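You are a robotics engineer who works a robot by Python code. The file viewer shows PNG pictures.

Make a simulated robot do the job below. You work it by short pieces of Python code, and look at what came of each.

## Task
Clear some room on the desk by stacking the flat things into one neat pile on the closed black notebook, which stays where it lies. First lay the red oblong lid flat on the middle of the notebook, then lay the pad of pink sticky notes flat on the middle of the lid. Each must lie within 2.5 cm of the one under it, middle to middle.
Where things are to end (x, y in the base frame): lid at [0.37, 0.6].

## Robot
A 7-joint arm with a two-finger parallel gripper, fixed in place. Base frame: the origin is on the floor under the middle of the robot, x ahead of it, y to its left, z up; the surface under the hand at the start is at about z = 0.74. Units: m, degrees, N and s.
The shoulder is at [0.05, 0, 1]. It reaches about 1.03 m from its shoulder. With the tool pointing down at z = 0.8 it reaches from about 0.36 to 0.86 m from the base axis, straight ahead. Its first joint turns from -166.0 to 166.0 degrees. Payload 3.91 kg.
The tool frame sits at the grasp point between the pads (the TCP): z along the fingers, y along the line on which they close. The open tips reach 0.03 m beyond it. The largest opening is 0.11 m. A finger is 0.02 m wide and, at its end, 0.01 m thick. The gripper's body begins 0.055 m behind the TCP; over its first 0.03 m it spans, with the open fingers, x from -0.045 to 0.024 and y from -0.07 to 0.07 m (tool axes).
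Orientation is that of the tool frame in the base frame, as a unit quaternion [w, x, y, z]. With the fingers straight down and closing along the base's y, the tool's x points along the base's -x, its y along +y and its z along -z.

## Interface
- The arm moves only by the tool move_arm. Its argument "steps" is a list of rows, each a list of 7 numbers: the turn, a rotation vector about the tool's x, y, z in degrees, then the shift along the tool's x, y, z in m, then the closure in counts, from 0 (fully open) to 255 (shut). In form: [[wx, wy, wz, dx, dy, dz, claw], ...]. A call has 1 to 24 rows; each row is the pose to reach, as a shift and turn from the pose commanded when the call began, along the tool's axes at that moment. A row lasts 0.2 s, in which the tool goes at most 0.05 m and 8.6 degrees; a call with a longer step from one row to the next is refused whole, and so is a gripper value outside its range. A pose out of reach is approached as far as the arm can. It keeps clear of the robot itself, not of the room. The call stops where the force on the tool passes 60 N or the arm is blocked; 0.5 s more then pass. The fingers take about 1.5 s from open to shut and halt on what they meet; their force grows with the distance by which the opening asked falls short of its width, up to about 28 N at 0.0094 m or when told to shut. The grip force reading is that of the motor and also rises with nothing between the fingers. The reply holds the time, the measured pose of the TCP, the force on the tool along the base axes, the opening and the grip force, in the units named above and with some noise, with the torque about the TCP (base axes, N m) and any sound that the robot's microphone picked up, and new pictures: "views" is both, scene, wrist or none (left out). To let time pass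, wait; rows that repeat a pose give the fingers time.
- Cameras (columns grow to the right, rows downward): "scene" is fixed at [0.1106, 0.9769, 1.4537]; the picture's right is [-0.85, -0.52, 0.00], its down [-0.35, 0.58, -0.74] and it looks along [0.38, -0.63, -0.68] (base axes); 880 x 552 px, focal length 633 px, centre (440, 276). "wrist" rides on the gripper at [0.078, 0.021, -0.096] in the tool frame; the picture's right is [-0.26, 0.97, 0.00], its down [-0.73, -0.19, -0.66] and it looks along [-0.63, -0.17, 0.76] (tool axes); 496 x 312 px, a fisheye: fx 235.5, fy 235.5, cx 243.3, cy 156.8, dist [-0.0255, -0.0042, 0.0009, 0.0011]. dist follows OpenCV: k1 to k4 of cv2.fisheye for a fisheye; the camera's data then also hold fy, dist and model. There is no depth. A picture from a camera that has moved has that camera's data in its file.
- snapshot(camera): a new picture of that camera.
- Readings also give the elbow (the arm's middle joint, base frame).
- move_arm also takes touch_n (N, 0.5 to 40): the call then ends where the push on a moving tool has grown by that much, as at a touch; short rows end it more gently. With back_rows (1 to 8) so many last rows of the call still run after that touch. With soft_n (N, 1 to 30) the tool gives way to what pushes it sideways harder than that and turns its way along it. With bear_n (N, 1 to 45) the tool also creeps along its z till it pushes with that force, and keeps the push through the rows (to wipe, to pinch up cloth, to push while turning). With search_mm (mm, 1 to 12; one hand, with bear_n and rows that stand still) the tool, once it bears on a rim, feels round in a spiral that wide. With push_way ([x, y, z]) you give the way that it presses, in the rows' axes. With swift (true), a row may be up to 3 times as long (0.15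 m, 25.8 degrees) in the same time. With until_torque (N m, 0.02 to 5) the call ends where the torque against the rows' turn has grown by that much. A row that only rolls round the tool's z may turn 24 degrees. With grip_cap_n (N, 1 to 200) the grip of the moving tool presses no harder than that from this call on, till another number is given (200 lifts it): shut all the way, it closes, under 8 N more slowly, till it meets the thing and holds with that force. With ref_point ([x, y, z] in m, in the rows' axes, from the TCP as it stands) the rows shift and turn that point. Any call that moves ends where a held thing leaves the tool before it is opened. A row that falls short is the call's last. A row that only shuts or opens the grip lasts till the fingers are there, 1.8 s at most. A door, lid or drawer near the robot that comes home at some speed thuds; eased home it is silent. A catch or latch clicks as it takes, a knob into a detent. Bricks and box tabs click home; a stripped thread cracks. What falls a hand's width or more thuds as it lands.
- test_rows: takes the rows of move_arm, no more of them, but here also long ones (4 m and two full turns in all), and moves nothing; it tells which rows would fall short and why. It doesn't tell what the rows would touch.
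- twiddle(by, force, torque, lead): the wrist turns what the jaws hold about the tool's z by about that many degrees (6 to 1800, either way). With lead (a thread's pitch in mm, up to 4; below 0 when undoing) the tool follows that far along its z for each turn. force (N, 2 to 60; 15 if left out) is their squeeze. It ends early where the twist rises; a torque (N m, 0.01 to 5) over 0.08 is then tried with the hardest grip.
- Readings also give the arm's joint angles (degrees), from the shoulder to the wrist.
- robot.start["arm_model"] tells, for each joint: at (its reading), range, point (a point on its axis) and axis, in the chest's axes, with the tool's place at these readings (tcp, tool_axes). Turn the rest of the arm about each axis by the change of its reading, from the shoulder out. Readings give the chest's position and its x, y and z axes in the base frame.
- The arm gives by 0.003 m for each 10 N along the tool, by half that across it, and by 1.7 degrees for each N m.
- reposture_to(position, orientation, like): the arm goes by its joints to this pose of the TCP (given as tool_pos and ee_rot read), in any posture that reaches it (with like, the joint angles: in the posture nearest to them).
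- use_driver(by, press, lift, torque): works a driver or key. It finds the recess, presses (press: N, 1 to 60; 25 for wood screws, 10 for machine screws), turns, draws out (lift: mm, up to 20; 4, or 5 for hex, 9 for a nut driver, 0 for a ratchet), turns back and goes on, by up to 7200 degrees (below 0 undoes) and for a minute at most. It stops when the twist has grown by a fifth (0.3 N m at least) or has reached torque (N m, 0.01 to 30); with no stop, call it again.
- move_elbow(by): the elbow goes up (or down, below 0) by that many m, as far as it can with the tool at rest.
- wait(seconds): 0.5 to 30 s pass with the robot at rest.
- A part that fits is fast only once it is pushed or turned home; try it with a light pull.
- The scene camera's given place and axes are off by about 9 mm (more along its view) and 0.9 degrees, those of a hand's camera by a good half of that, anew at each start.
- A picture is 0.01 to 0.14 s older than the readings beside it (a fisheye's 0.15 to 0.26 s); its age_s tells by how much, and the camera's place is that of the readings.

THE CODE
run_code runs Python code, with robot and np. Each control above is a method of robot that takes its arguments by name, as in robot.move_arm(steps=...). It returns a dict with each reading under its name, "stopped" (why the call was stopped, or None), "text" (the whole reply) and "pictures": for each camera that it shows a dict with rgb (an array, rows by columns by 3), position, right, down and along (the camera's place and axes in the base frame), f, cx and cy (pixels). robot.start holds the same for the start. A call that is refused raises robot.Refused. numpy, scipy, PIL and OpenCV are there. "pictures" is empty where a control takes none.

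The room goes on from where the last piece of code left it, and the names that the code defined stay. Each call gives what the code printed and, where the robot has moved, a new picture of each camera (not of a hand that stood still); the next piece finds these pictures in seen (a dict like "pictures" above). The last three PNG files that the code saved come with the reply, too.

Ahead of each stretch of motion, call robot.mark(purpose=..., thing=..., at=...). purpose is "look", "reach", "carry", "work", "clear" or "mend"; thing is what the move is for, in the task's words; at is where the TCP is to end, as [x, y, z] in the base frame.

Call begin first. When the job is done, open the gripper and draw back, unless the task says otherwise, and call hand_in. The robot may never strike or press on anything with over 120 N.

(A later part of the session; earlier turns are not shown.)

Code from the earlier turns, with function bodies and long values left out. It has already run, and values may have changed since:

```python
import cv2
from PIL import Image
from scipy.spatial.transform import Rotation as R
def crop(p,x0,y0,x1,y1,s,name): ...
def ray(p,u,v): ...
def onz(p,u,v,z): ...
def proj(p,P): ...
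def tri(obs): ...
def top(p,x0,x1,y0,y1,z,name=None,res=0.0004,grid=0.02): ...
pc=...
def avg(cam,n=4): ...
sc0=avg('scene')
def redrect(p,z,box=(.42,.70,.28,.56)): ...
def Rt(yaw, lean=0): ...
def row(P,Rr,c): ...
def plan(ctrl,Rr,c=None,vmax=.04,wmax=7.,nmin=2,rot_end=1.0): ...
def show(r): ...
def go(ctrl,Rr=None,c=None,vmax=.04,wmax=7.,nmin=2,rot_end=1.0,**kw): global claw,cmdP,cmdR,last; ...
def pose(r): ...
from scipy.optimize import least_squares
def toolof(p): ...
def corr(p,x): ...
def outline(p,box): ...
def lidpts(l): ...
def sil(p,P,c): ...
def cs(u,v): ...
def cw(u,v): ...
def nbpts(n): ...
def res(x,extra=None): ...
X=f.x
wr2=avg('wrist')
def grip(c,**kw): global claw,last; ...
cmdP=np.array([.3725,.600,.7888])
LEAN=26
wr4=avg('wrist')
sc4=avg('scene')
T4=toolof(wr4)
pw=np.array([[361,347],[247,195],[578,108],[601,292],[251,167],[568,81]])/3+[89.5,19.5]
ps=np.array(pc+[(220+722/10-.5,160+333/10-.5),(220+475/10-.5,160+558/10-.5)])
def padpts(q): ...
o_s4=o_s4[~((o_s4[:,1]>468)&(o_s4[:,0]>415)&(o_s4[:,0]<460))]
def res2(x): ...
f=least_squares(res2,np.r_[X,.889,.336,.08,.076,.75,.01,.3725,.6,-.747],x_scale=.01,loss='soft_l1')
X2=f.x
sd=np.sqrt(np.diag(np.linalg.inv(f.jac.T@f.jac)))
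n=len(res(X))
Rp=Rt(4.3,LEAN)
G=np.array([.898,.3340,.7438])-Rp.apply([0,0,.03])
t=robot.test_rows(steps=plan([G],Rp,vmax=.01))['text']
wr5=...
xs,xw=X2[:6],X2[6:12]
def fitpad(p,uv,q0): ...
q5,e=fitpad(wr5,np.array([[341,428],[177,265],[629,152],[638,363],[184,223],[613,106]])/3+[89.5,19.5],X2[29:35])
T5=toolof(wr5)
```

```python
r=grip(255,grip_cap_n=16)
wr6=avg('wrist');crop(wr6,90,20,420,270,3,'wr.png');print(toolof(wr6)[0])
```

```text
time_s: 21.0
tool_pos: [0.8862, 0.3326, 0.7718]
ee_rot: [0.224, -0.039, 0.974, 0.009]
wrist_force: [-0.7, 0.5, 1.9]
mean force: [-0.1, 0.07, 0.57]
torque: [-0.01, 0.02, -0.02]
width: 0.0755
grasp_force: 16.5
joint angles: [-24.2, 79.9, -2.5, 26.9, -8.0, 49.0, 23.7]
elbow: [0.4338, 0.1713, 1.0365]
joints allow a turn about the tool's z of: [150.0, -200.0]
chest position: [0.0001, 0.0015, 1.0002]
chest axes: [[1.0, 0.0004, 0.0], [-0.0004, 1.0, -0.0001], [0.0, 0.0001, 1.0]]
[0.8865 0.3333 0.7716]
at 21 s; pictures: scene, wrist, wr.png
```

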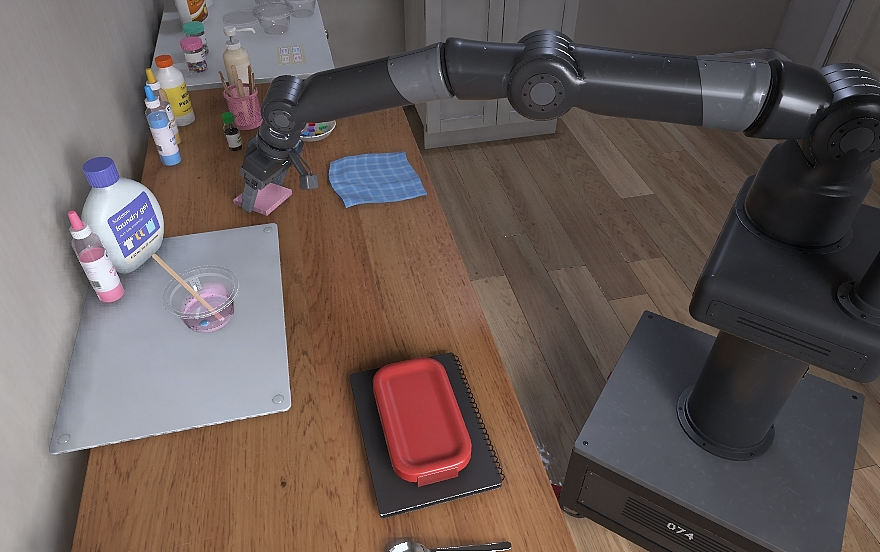

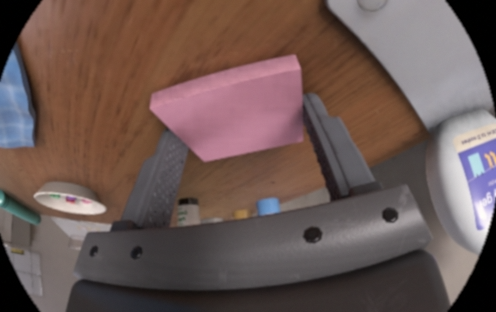

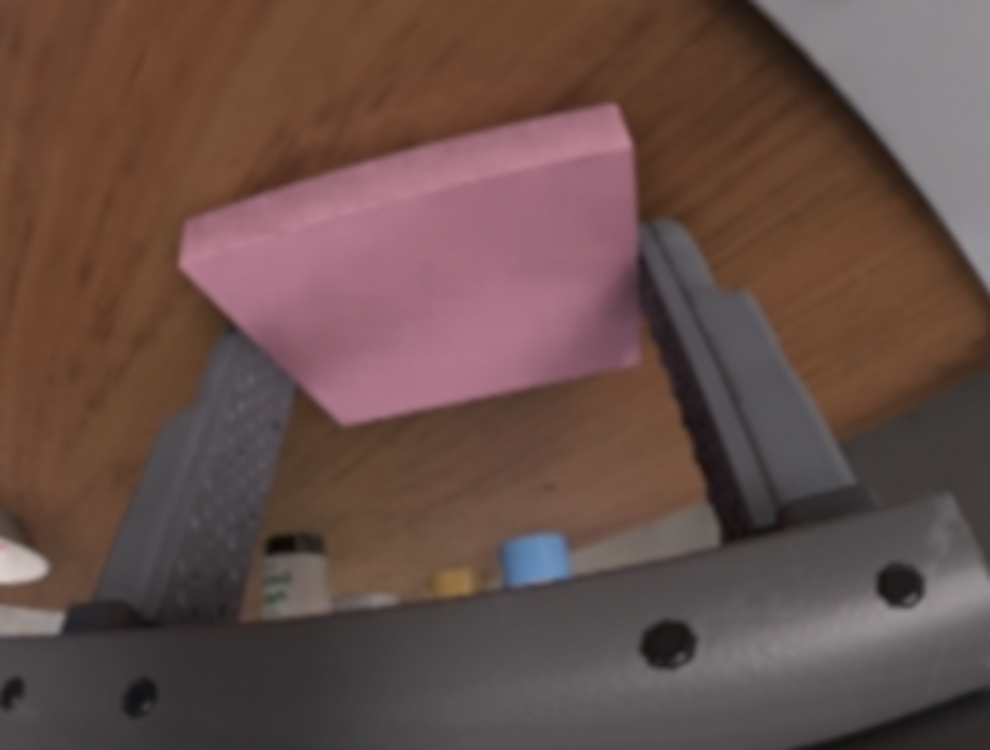

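```python
uv6=np.array([[343,427],[179,263],[635,148],[641,360],[186,220],[617,102]])/3+[89.5,19.5]
q6,e=fitpad(wr6,uv6,q5);T6=toolof(wr6)
off=T6[1].inv().apply(np.array([q6[0],q6[1],q6[4]-q6[5]])-T6[0]);print(q6,off)
Rq=Rt(47.6,LEAN)
D=np.array([.3728,.5988,.779])-Rq.apply(off);print(D)
ctrl=[cmdP+[-.03,0,.14],[.60,.42,.90],D+[0,0,.12],D+[0,0,.016]]
t=robot.test_rows(steps=plan(ctrl,Rq,vmax=.04))['text'];print(t)
if 'every row' in t:
    robot.mark(purpose='carry',thing='pad of pink sticky notes',at=[float(v) for v in D])
    r=go(ctrl,Rq,vmax=.04,rot_end=.92)
    wr7=avg('wrist');sc7=avg('scene');print(toolof(wr7)[0])
    crop(wr7,90,20,420,270,3,'wr.png');crop(sc7,335,340,520,530,5,'nb.png')
```

```text
[0.8981 0.3348 0.0731 0.076  0.7481 0.01  ] [0.0041 0.0006 0.0352]
[0.3653 0.5897 0.8124]
every row is in reach
time_s: 25.7
tool_pos: [0.3669, 0.5903, 0.8265]
ee_rot: [0.205, -0.395, 0.891, 0.09]
wrist_force: [0.6, -0.7, -0.9]
torque: [0.0, 0.0, -0.02]
width: 0.0755
grasp_force: 16.2
joint angles: [-66.9, 40.0, -3.9, 100.8, -18.9, 15.2, 34.0]
elbow: [0.17, 0.2737, 1.2959]
joints allow a turn about the tool's z of: [210.0, -240.0]
chest position: [0.0, 0.0015, 1.0002]
chest axes: [[1.0, 0.0004, 0.0], [-0.0004, 1.0, -0.0001], [0.0, 0.0001, 1.0]]
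[0.3674 0.591  0.8267]
at 26 s; pictures: scene, wrist, wr.png, nb.png
```

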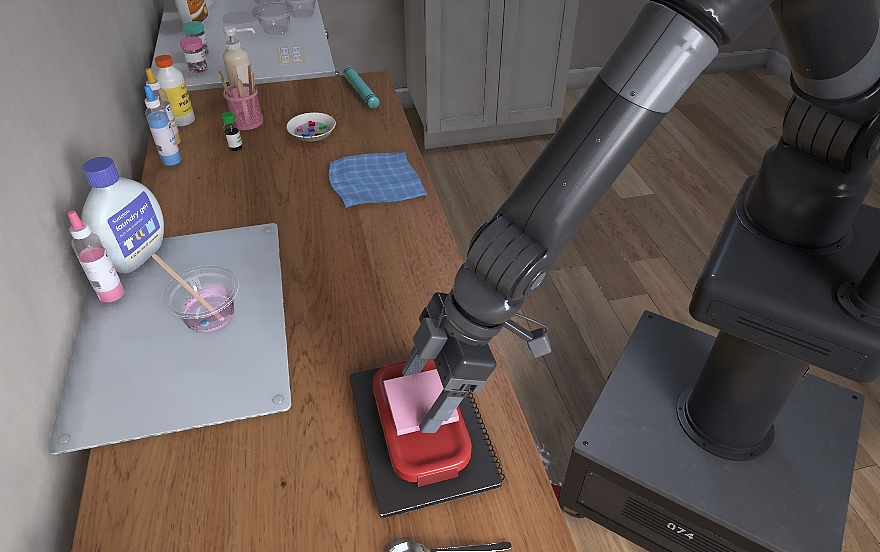

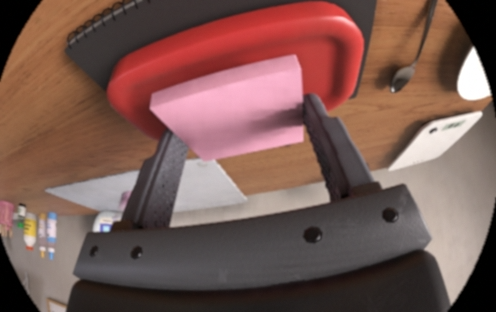

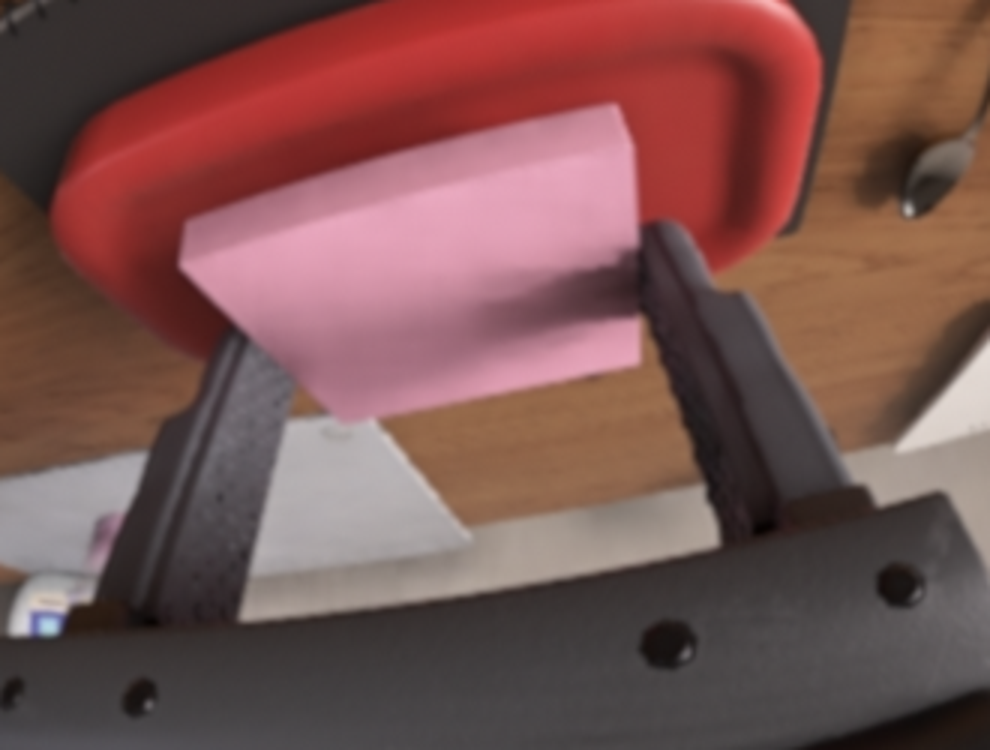

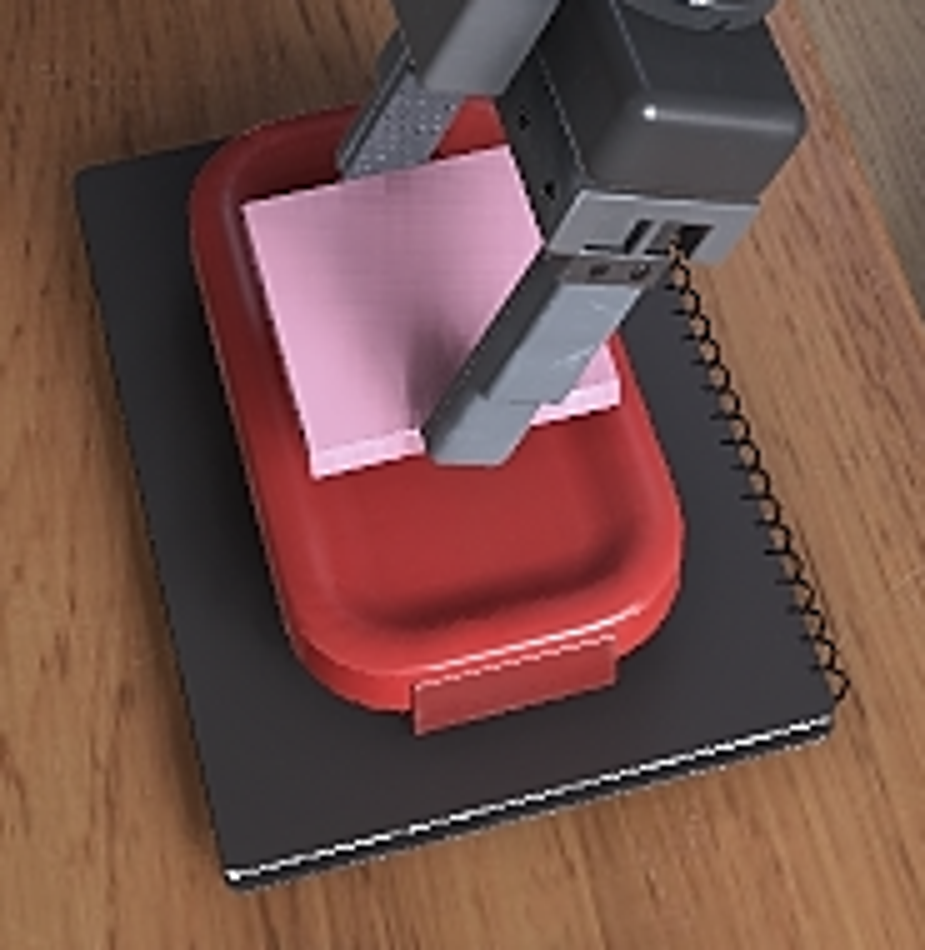

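```python
s7=corr(sc7,xs);T7=toolof(wr7)
q7,e=fitpad(wr7,uv6,np.array([.373,.6,.83,.076,.803,.01]));print(q7,e)
uvs=np.array([cs(244,208),cs(508,146),cs(312,452),cs(620,378)])
g=least_squares(lambda q:np.r_[(proj(s7,padpts(np.r_[q[:3],.076,q[3],.01])[[0,1,3,2]])-uvs).ravel(),(q[3]-.8035)/.002],[.373,.6,.83,.803],x_scale=.01);print(g.x,np.degrees(g.x[2]),g.fun)
u=np.array([np.cos(np.radians(47.6)),np.sin(np.radians(47.6))]);v=np.array([-u[1],u[0]])
print('pad-lid lateral, long',(g.x[:2]-X2[35:37])@u,(g.x[:2]-X2[35:37])@v)
a,b=onz(s7,*cs(418,736),.7515),onz(s7,*cs(616,683),.7515);print('tab',a,b,(g.x[:2]-(a+b)[:2]/2)@u,np.degrees(np.arctan2(*(a-b)[[1,0]])))
l2=X2[12:20].copy();l2[:3]=X2[35:38];l2[6:]+=.0128
w7=corr(wr7,xw);im=cv2.resize(wr7['rgb'].astype(np.uint8),None,fx=3,fy=3,interpolation=cv2.INTER_CUBIC)
h=cv2.convexHull(((proj(w7,lidpts(l2))+.5)*3).astype(np.int32));cv2.polylines(im,[h],True,(0,255,0),1);Image.fromarray(im[:600,250:1200]).save('wr.png')
top(corr(sc4,xs),.27,.48,.50,.70,.777,'ts.png',res=.00025,grid=.01)
```

```text
[0.3748 0.6    0.8239 0.076  0.8033 0.01  ] [ 0.1751 -0.6602  0.2322  0.3694 -0.2991 -0.8089 -0.0546  1.3707 -0.0574
 -0.2594  0.1208  0.2182 -0.    ]
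[0.3747 0.597  0.864  0.8022] 49.50256192848709 [-2.1144  0.3392  2.8355 -1.73   -0.2267  1.3805 -0.4002 -0.4028 -0.6515]
pad-lid lateral, long 0.0007619017146487644 -0.0019445960388994373
tab [0.3269 0.6735 0.7515] [0.2942 0.6372 0.7515] 0.00022857699806401948 48.09447589869976
at 26 s; pictures: wr.png, ts.png
```

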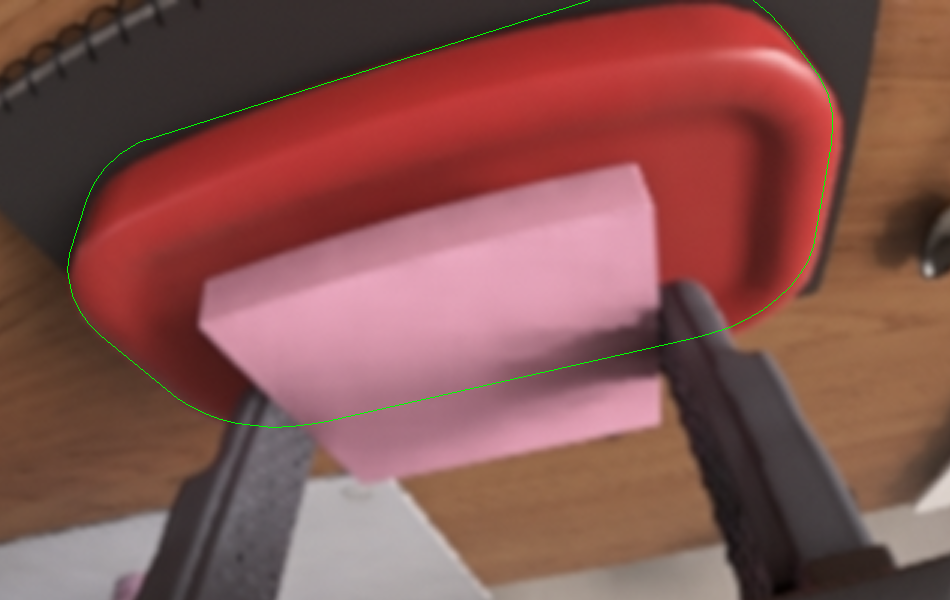

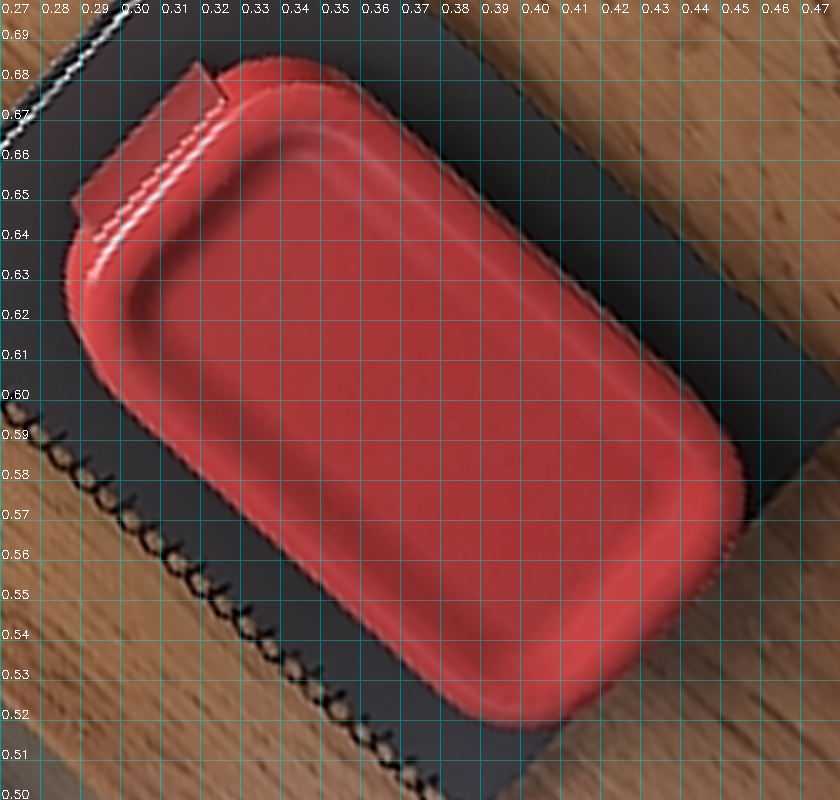

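```python
D2=np.r_[cmdP[:2]+.002*v-.0003*u,.798]
robot.mark(purpose='carry',thing='pad of pink sticky notes',at=[float(D2[0]),float(D2[1]),.81])
r=go([D2],vmax=.003,touch_n=2.0)
wr8=avg('wrist');sc8=avg('scene');print(toolof(wr8)[0])
crop(wr8,90,0,420,250,3,'wr.png');crop(sc8,335,340,520,530,5,'nb.png')
```

```text
time_s: 28.0
tool_pos: [0.3657, 0.5901, 0.8123]
ee_rot: [0.205, -0.395, 0.891, 0.09]
wrist_force: [0.0, 0.8, -0.3]
torque: [0.03, 0.04, -0.02]
width: 0.0755
grasp_force: 16.1
joint angles: [-67.7, 41.5, -4.8, 101.0, -19.0, 13.5, 34.6]
elbow: [0.1702, 0.2842, 1.2875]
joints allow a turn about the tool's z of: [210.0, -250.0]
chest position: [0.0, 0.0015, 1.0002]
chest axes: [[1.0, 0.0004, 0.0], [-0.0004, 1.0, -0.0001], [0.0, 0.0001, 1.0]]
stopped in row 9: the force on the tool changed by as much as was asked; the commanded pose now lies on the row's line, as far along as the tool got
[0.3659 0.5904 0.8109]
at 28 s; pictures: scene, wrist, wr.png, nb.png
```

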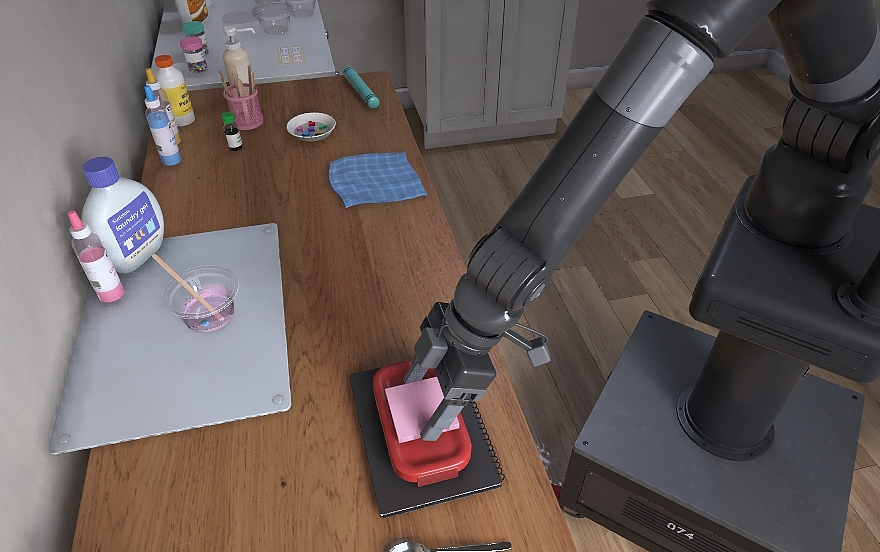

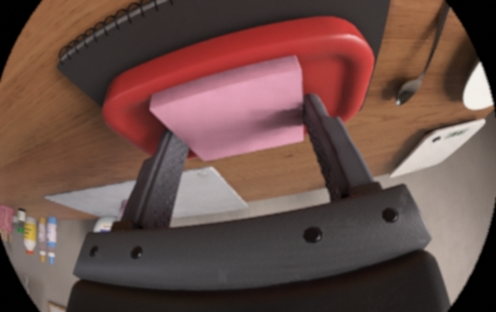

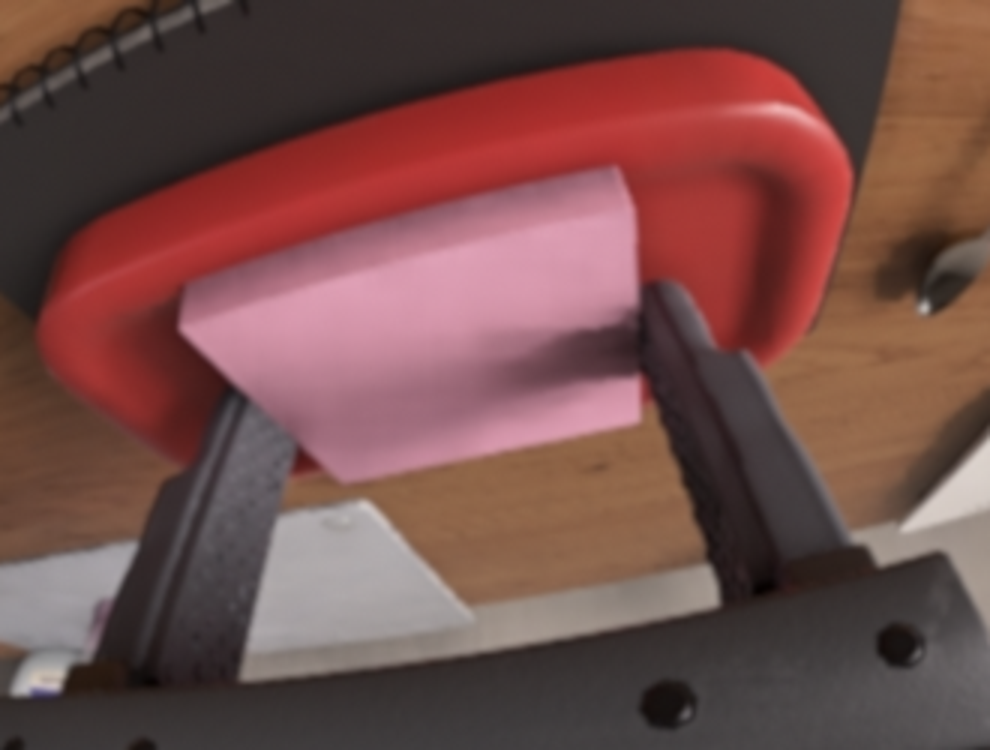

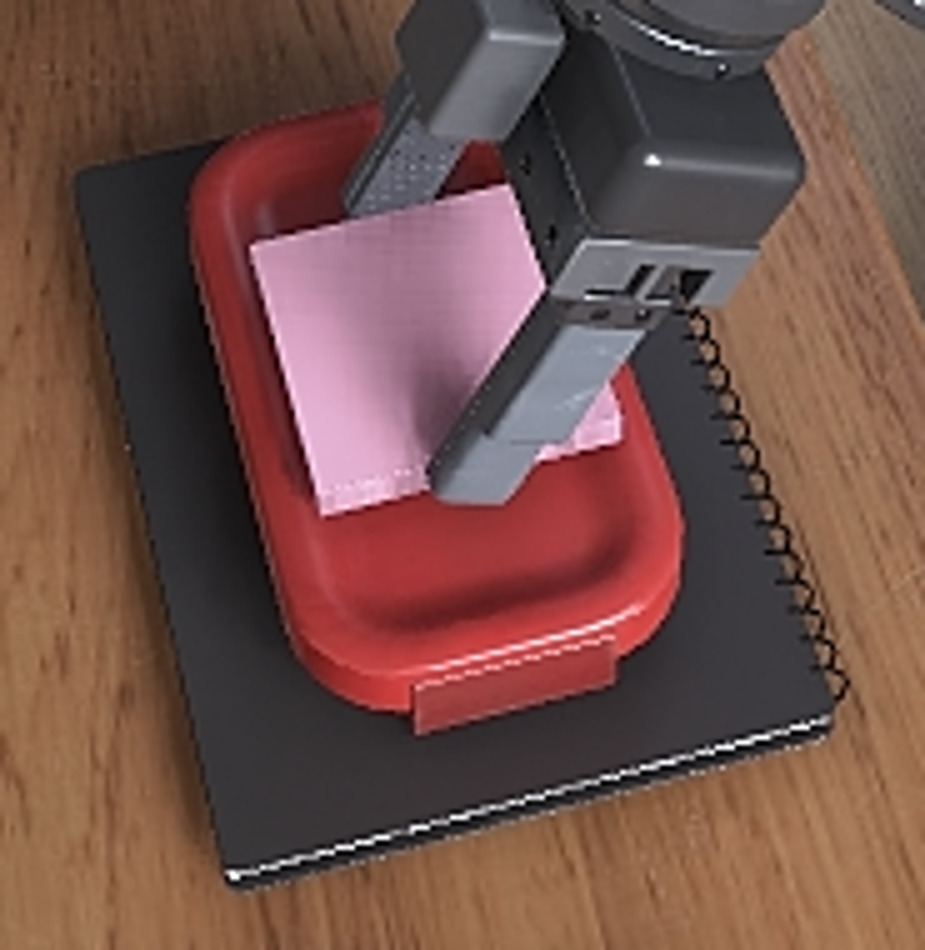

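```python
E=cmdP-Rq.apply([0,0,.13])+[0,0,.02]
robot.mark(purpose='clear',thing='pad of pink sticky notes',at=[float(a) for a in E])
grip(30)
r=go([E],c=0,vmax=.035)
wr9=avg('wrist');sc9=avg('scene')
crop(wr9,120,0,360,180,4,'wr.png');crop(sc9,335,340,520,530,5,'nb.png')
d=np.abs(sc9['rgb']*sc0['rgb'][:, :200].mean()/sc9['rgb'][:, :200].mean()-sc0['rgb']);Image.fromarray(np.clip(d*3,0,255).astype(np.uint8)).save('diff.png')
```

```text
time_s: 28.8
tool_pos: [0.3657, 0.5902, 0.812]
ee_rot: [0.205, -0.395, 0.891, 0.09]
wrist_force: [-0.8, 0.6, 0.5]
mean force: [0.56, -0.16, 0.35]
torque: [-0.01, 0.04, 0.02]
width: 0.0971
grasp_force: 0.1
joint angles: [-67.6, 41.5, -4.8, 100.9, -19.0, 13.5, 34.6]
elbow: [0.1702, 0.2842, 1.2875]
joints allow a turn about the tool's z of: [210.0, -250.0]
chest position: [0.0, 0.0015, 1.0002]
chest axes: [[1.0, 0.0004, 0.0], [-0.0004, 1.0, -0.0001], [0.0, 0.0001, 1.0]]
time_s: 30.7
tool_pos: [0.3258, 0.5495, 0.9484]
ee_rot: [0.207, -0.395, 0.891, 0.091]
wrist_force: [0.1, -0.1, 0.6]
torque: [-0.02, 0.01, -0.02]
width: 0.1074
grasp_force: 0.1
joint angles: [-67.8, 23.5, -2.3, 108.2, -17.3, 24.3, 32.5]
elbow: [0.1286, 0.1861, 1.3662]
joints allow a turn about the tool's z of: [190.0, -240.0]
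chest position: [0.0, 0.0015, 1.0002]
chest axes: [[1.0, 0.0004, 0.0], [-0.0004, 1.0, -0.0001], [0.0, 0.0001, 1.0]]
at 31 s; pictures: scene, wrist, wr.png, nb.png, diff.png
```

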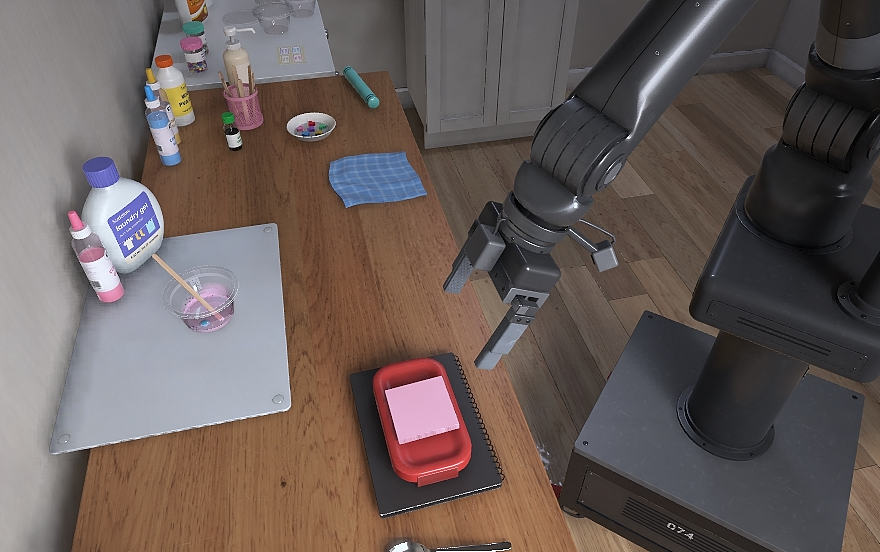

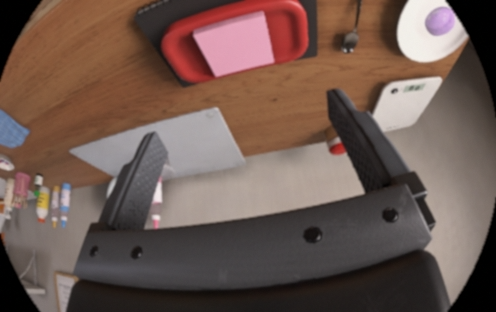

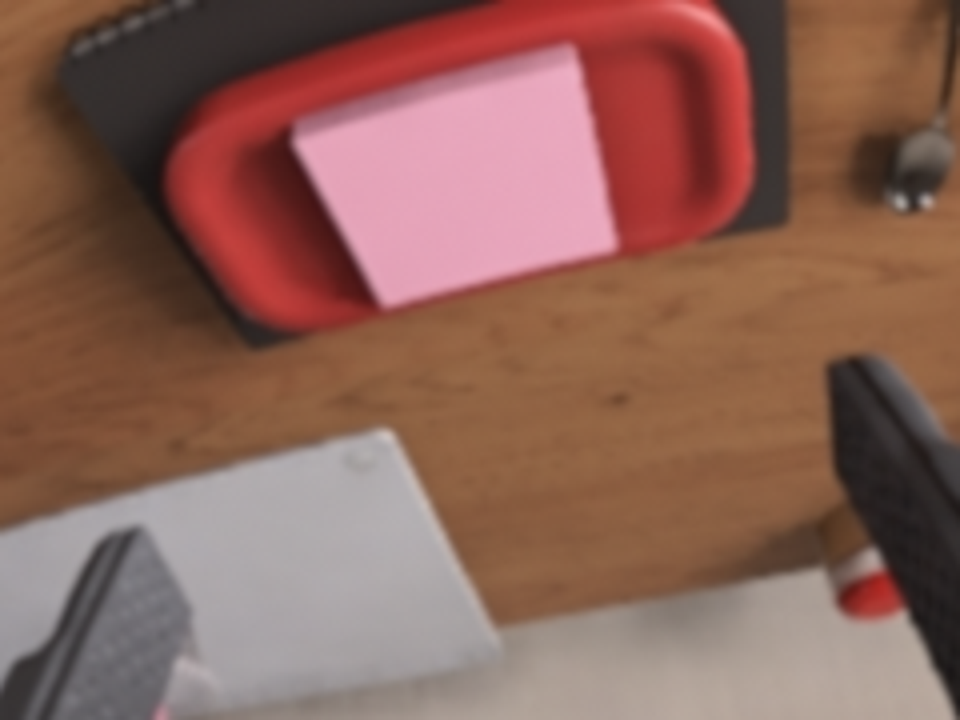

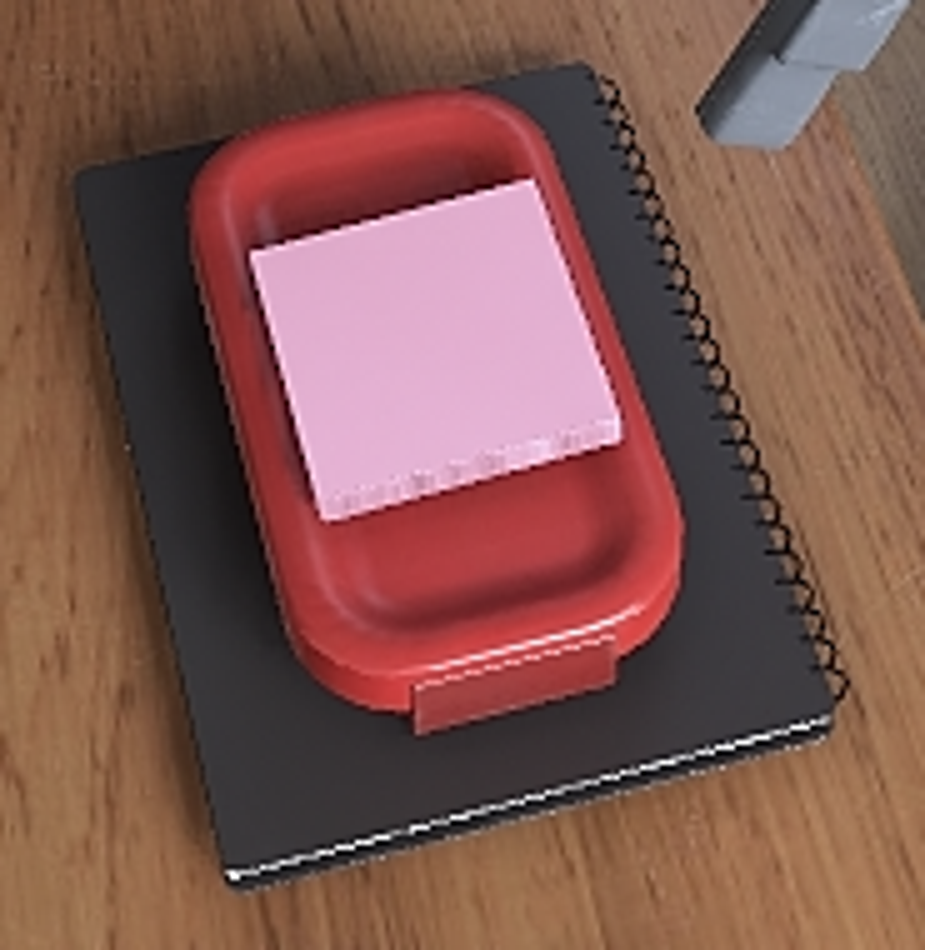

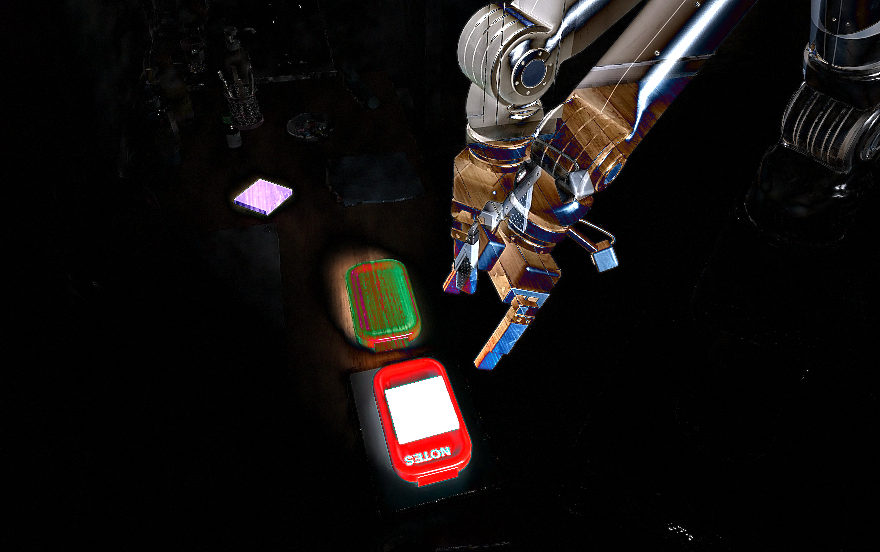

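```python
s9=corr(sc9,xs);w9=corr(wr9,xw)
A=[cs(249,253),cs(533,179),cs(621,419),cs(320,498)]
B=np.array([[384,310],[293,144],[580,62],[620,247]])/4+[119.5,-.5]
P=np.array([tri([(s9,*a),(w9,*b)])[0] for a,b in zip(A,B)]);print(P,P.mean(0))
n=np.linalg.svd(P-P.mean(0))[2][2];print('tilt',np.degrees(np.arccos(abs(n[2]))))
print('pad-lid',np.linalg.norm(P.mean(0)[:2]-X2[35:37]),'lid-notebook',np.linalg.norm(X2[35:37]-X2[20:22]))
```

```text
[[0.4265 0.5998 0.7857]
 [0.3759 0.5442 0.7893]
 [0.3192 0.595  0.7893]
 [0.3693 0.6499 0.7859]] [0.3727 0.5972 0.7875]
tilt 2.6884441464267366
pad-lid 0.0005645423740157033 lid-notebook 0.0017499761347166617
at 31 s; pictures: none, as the robot has not moved
```

Request:
hand_in()

```text
Handed in.
```

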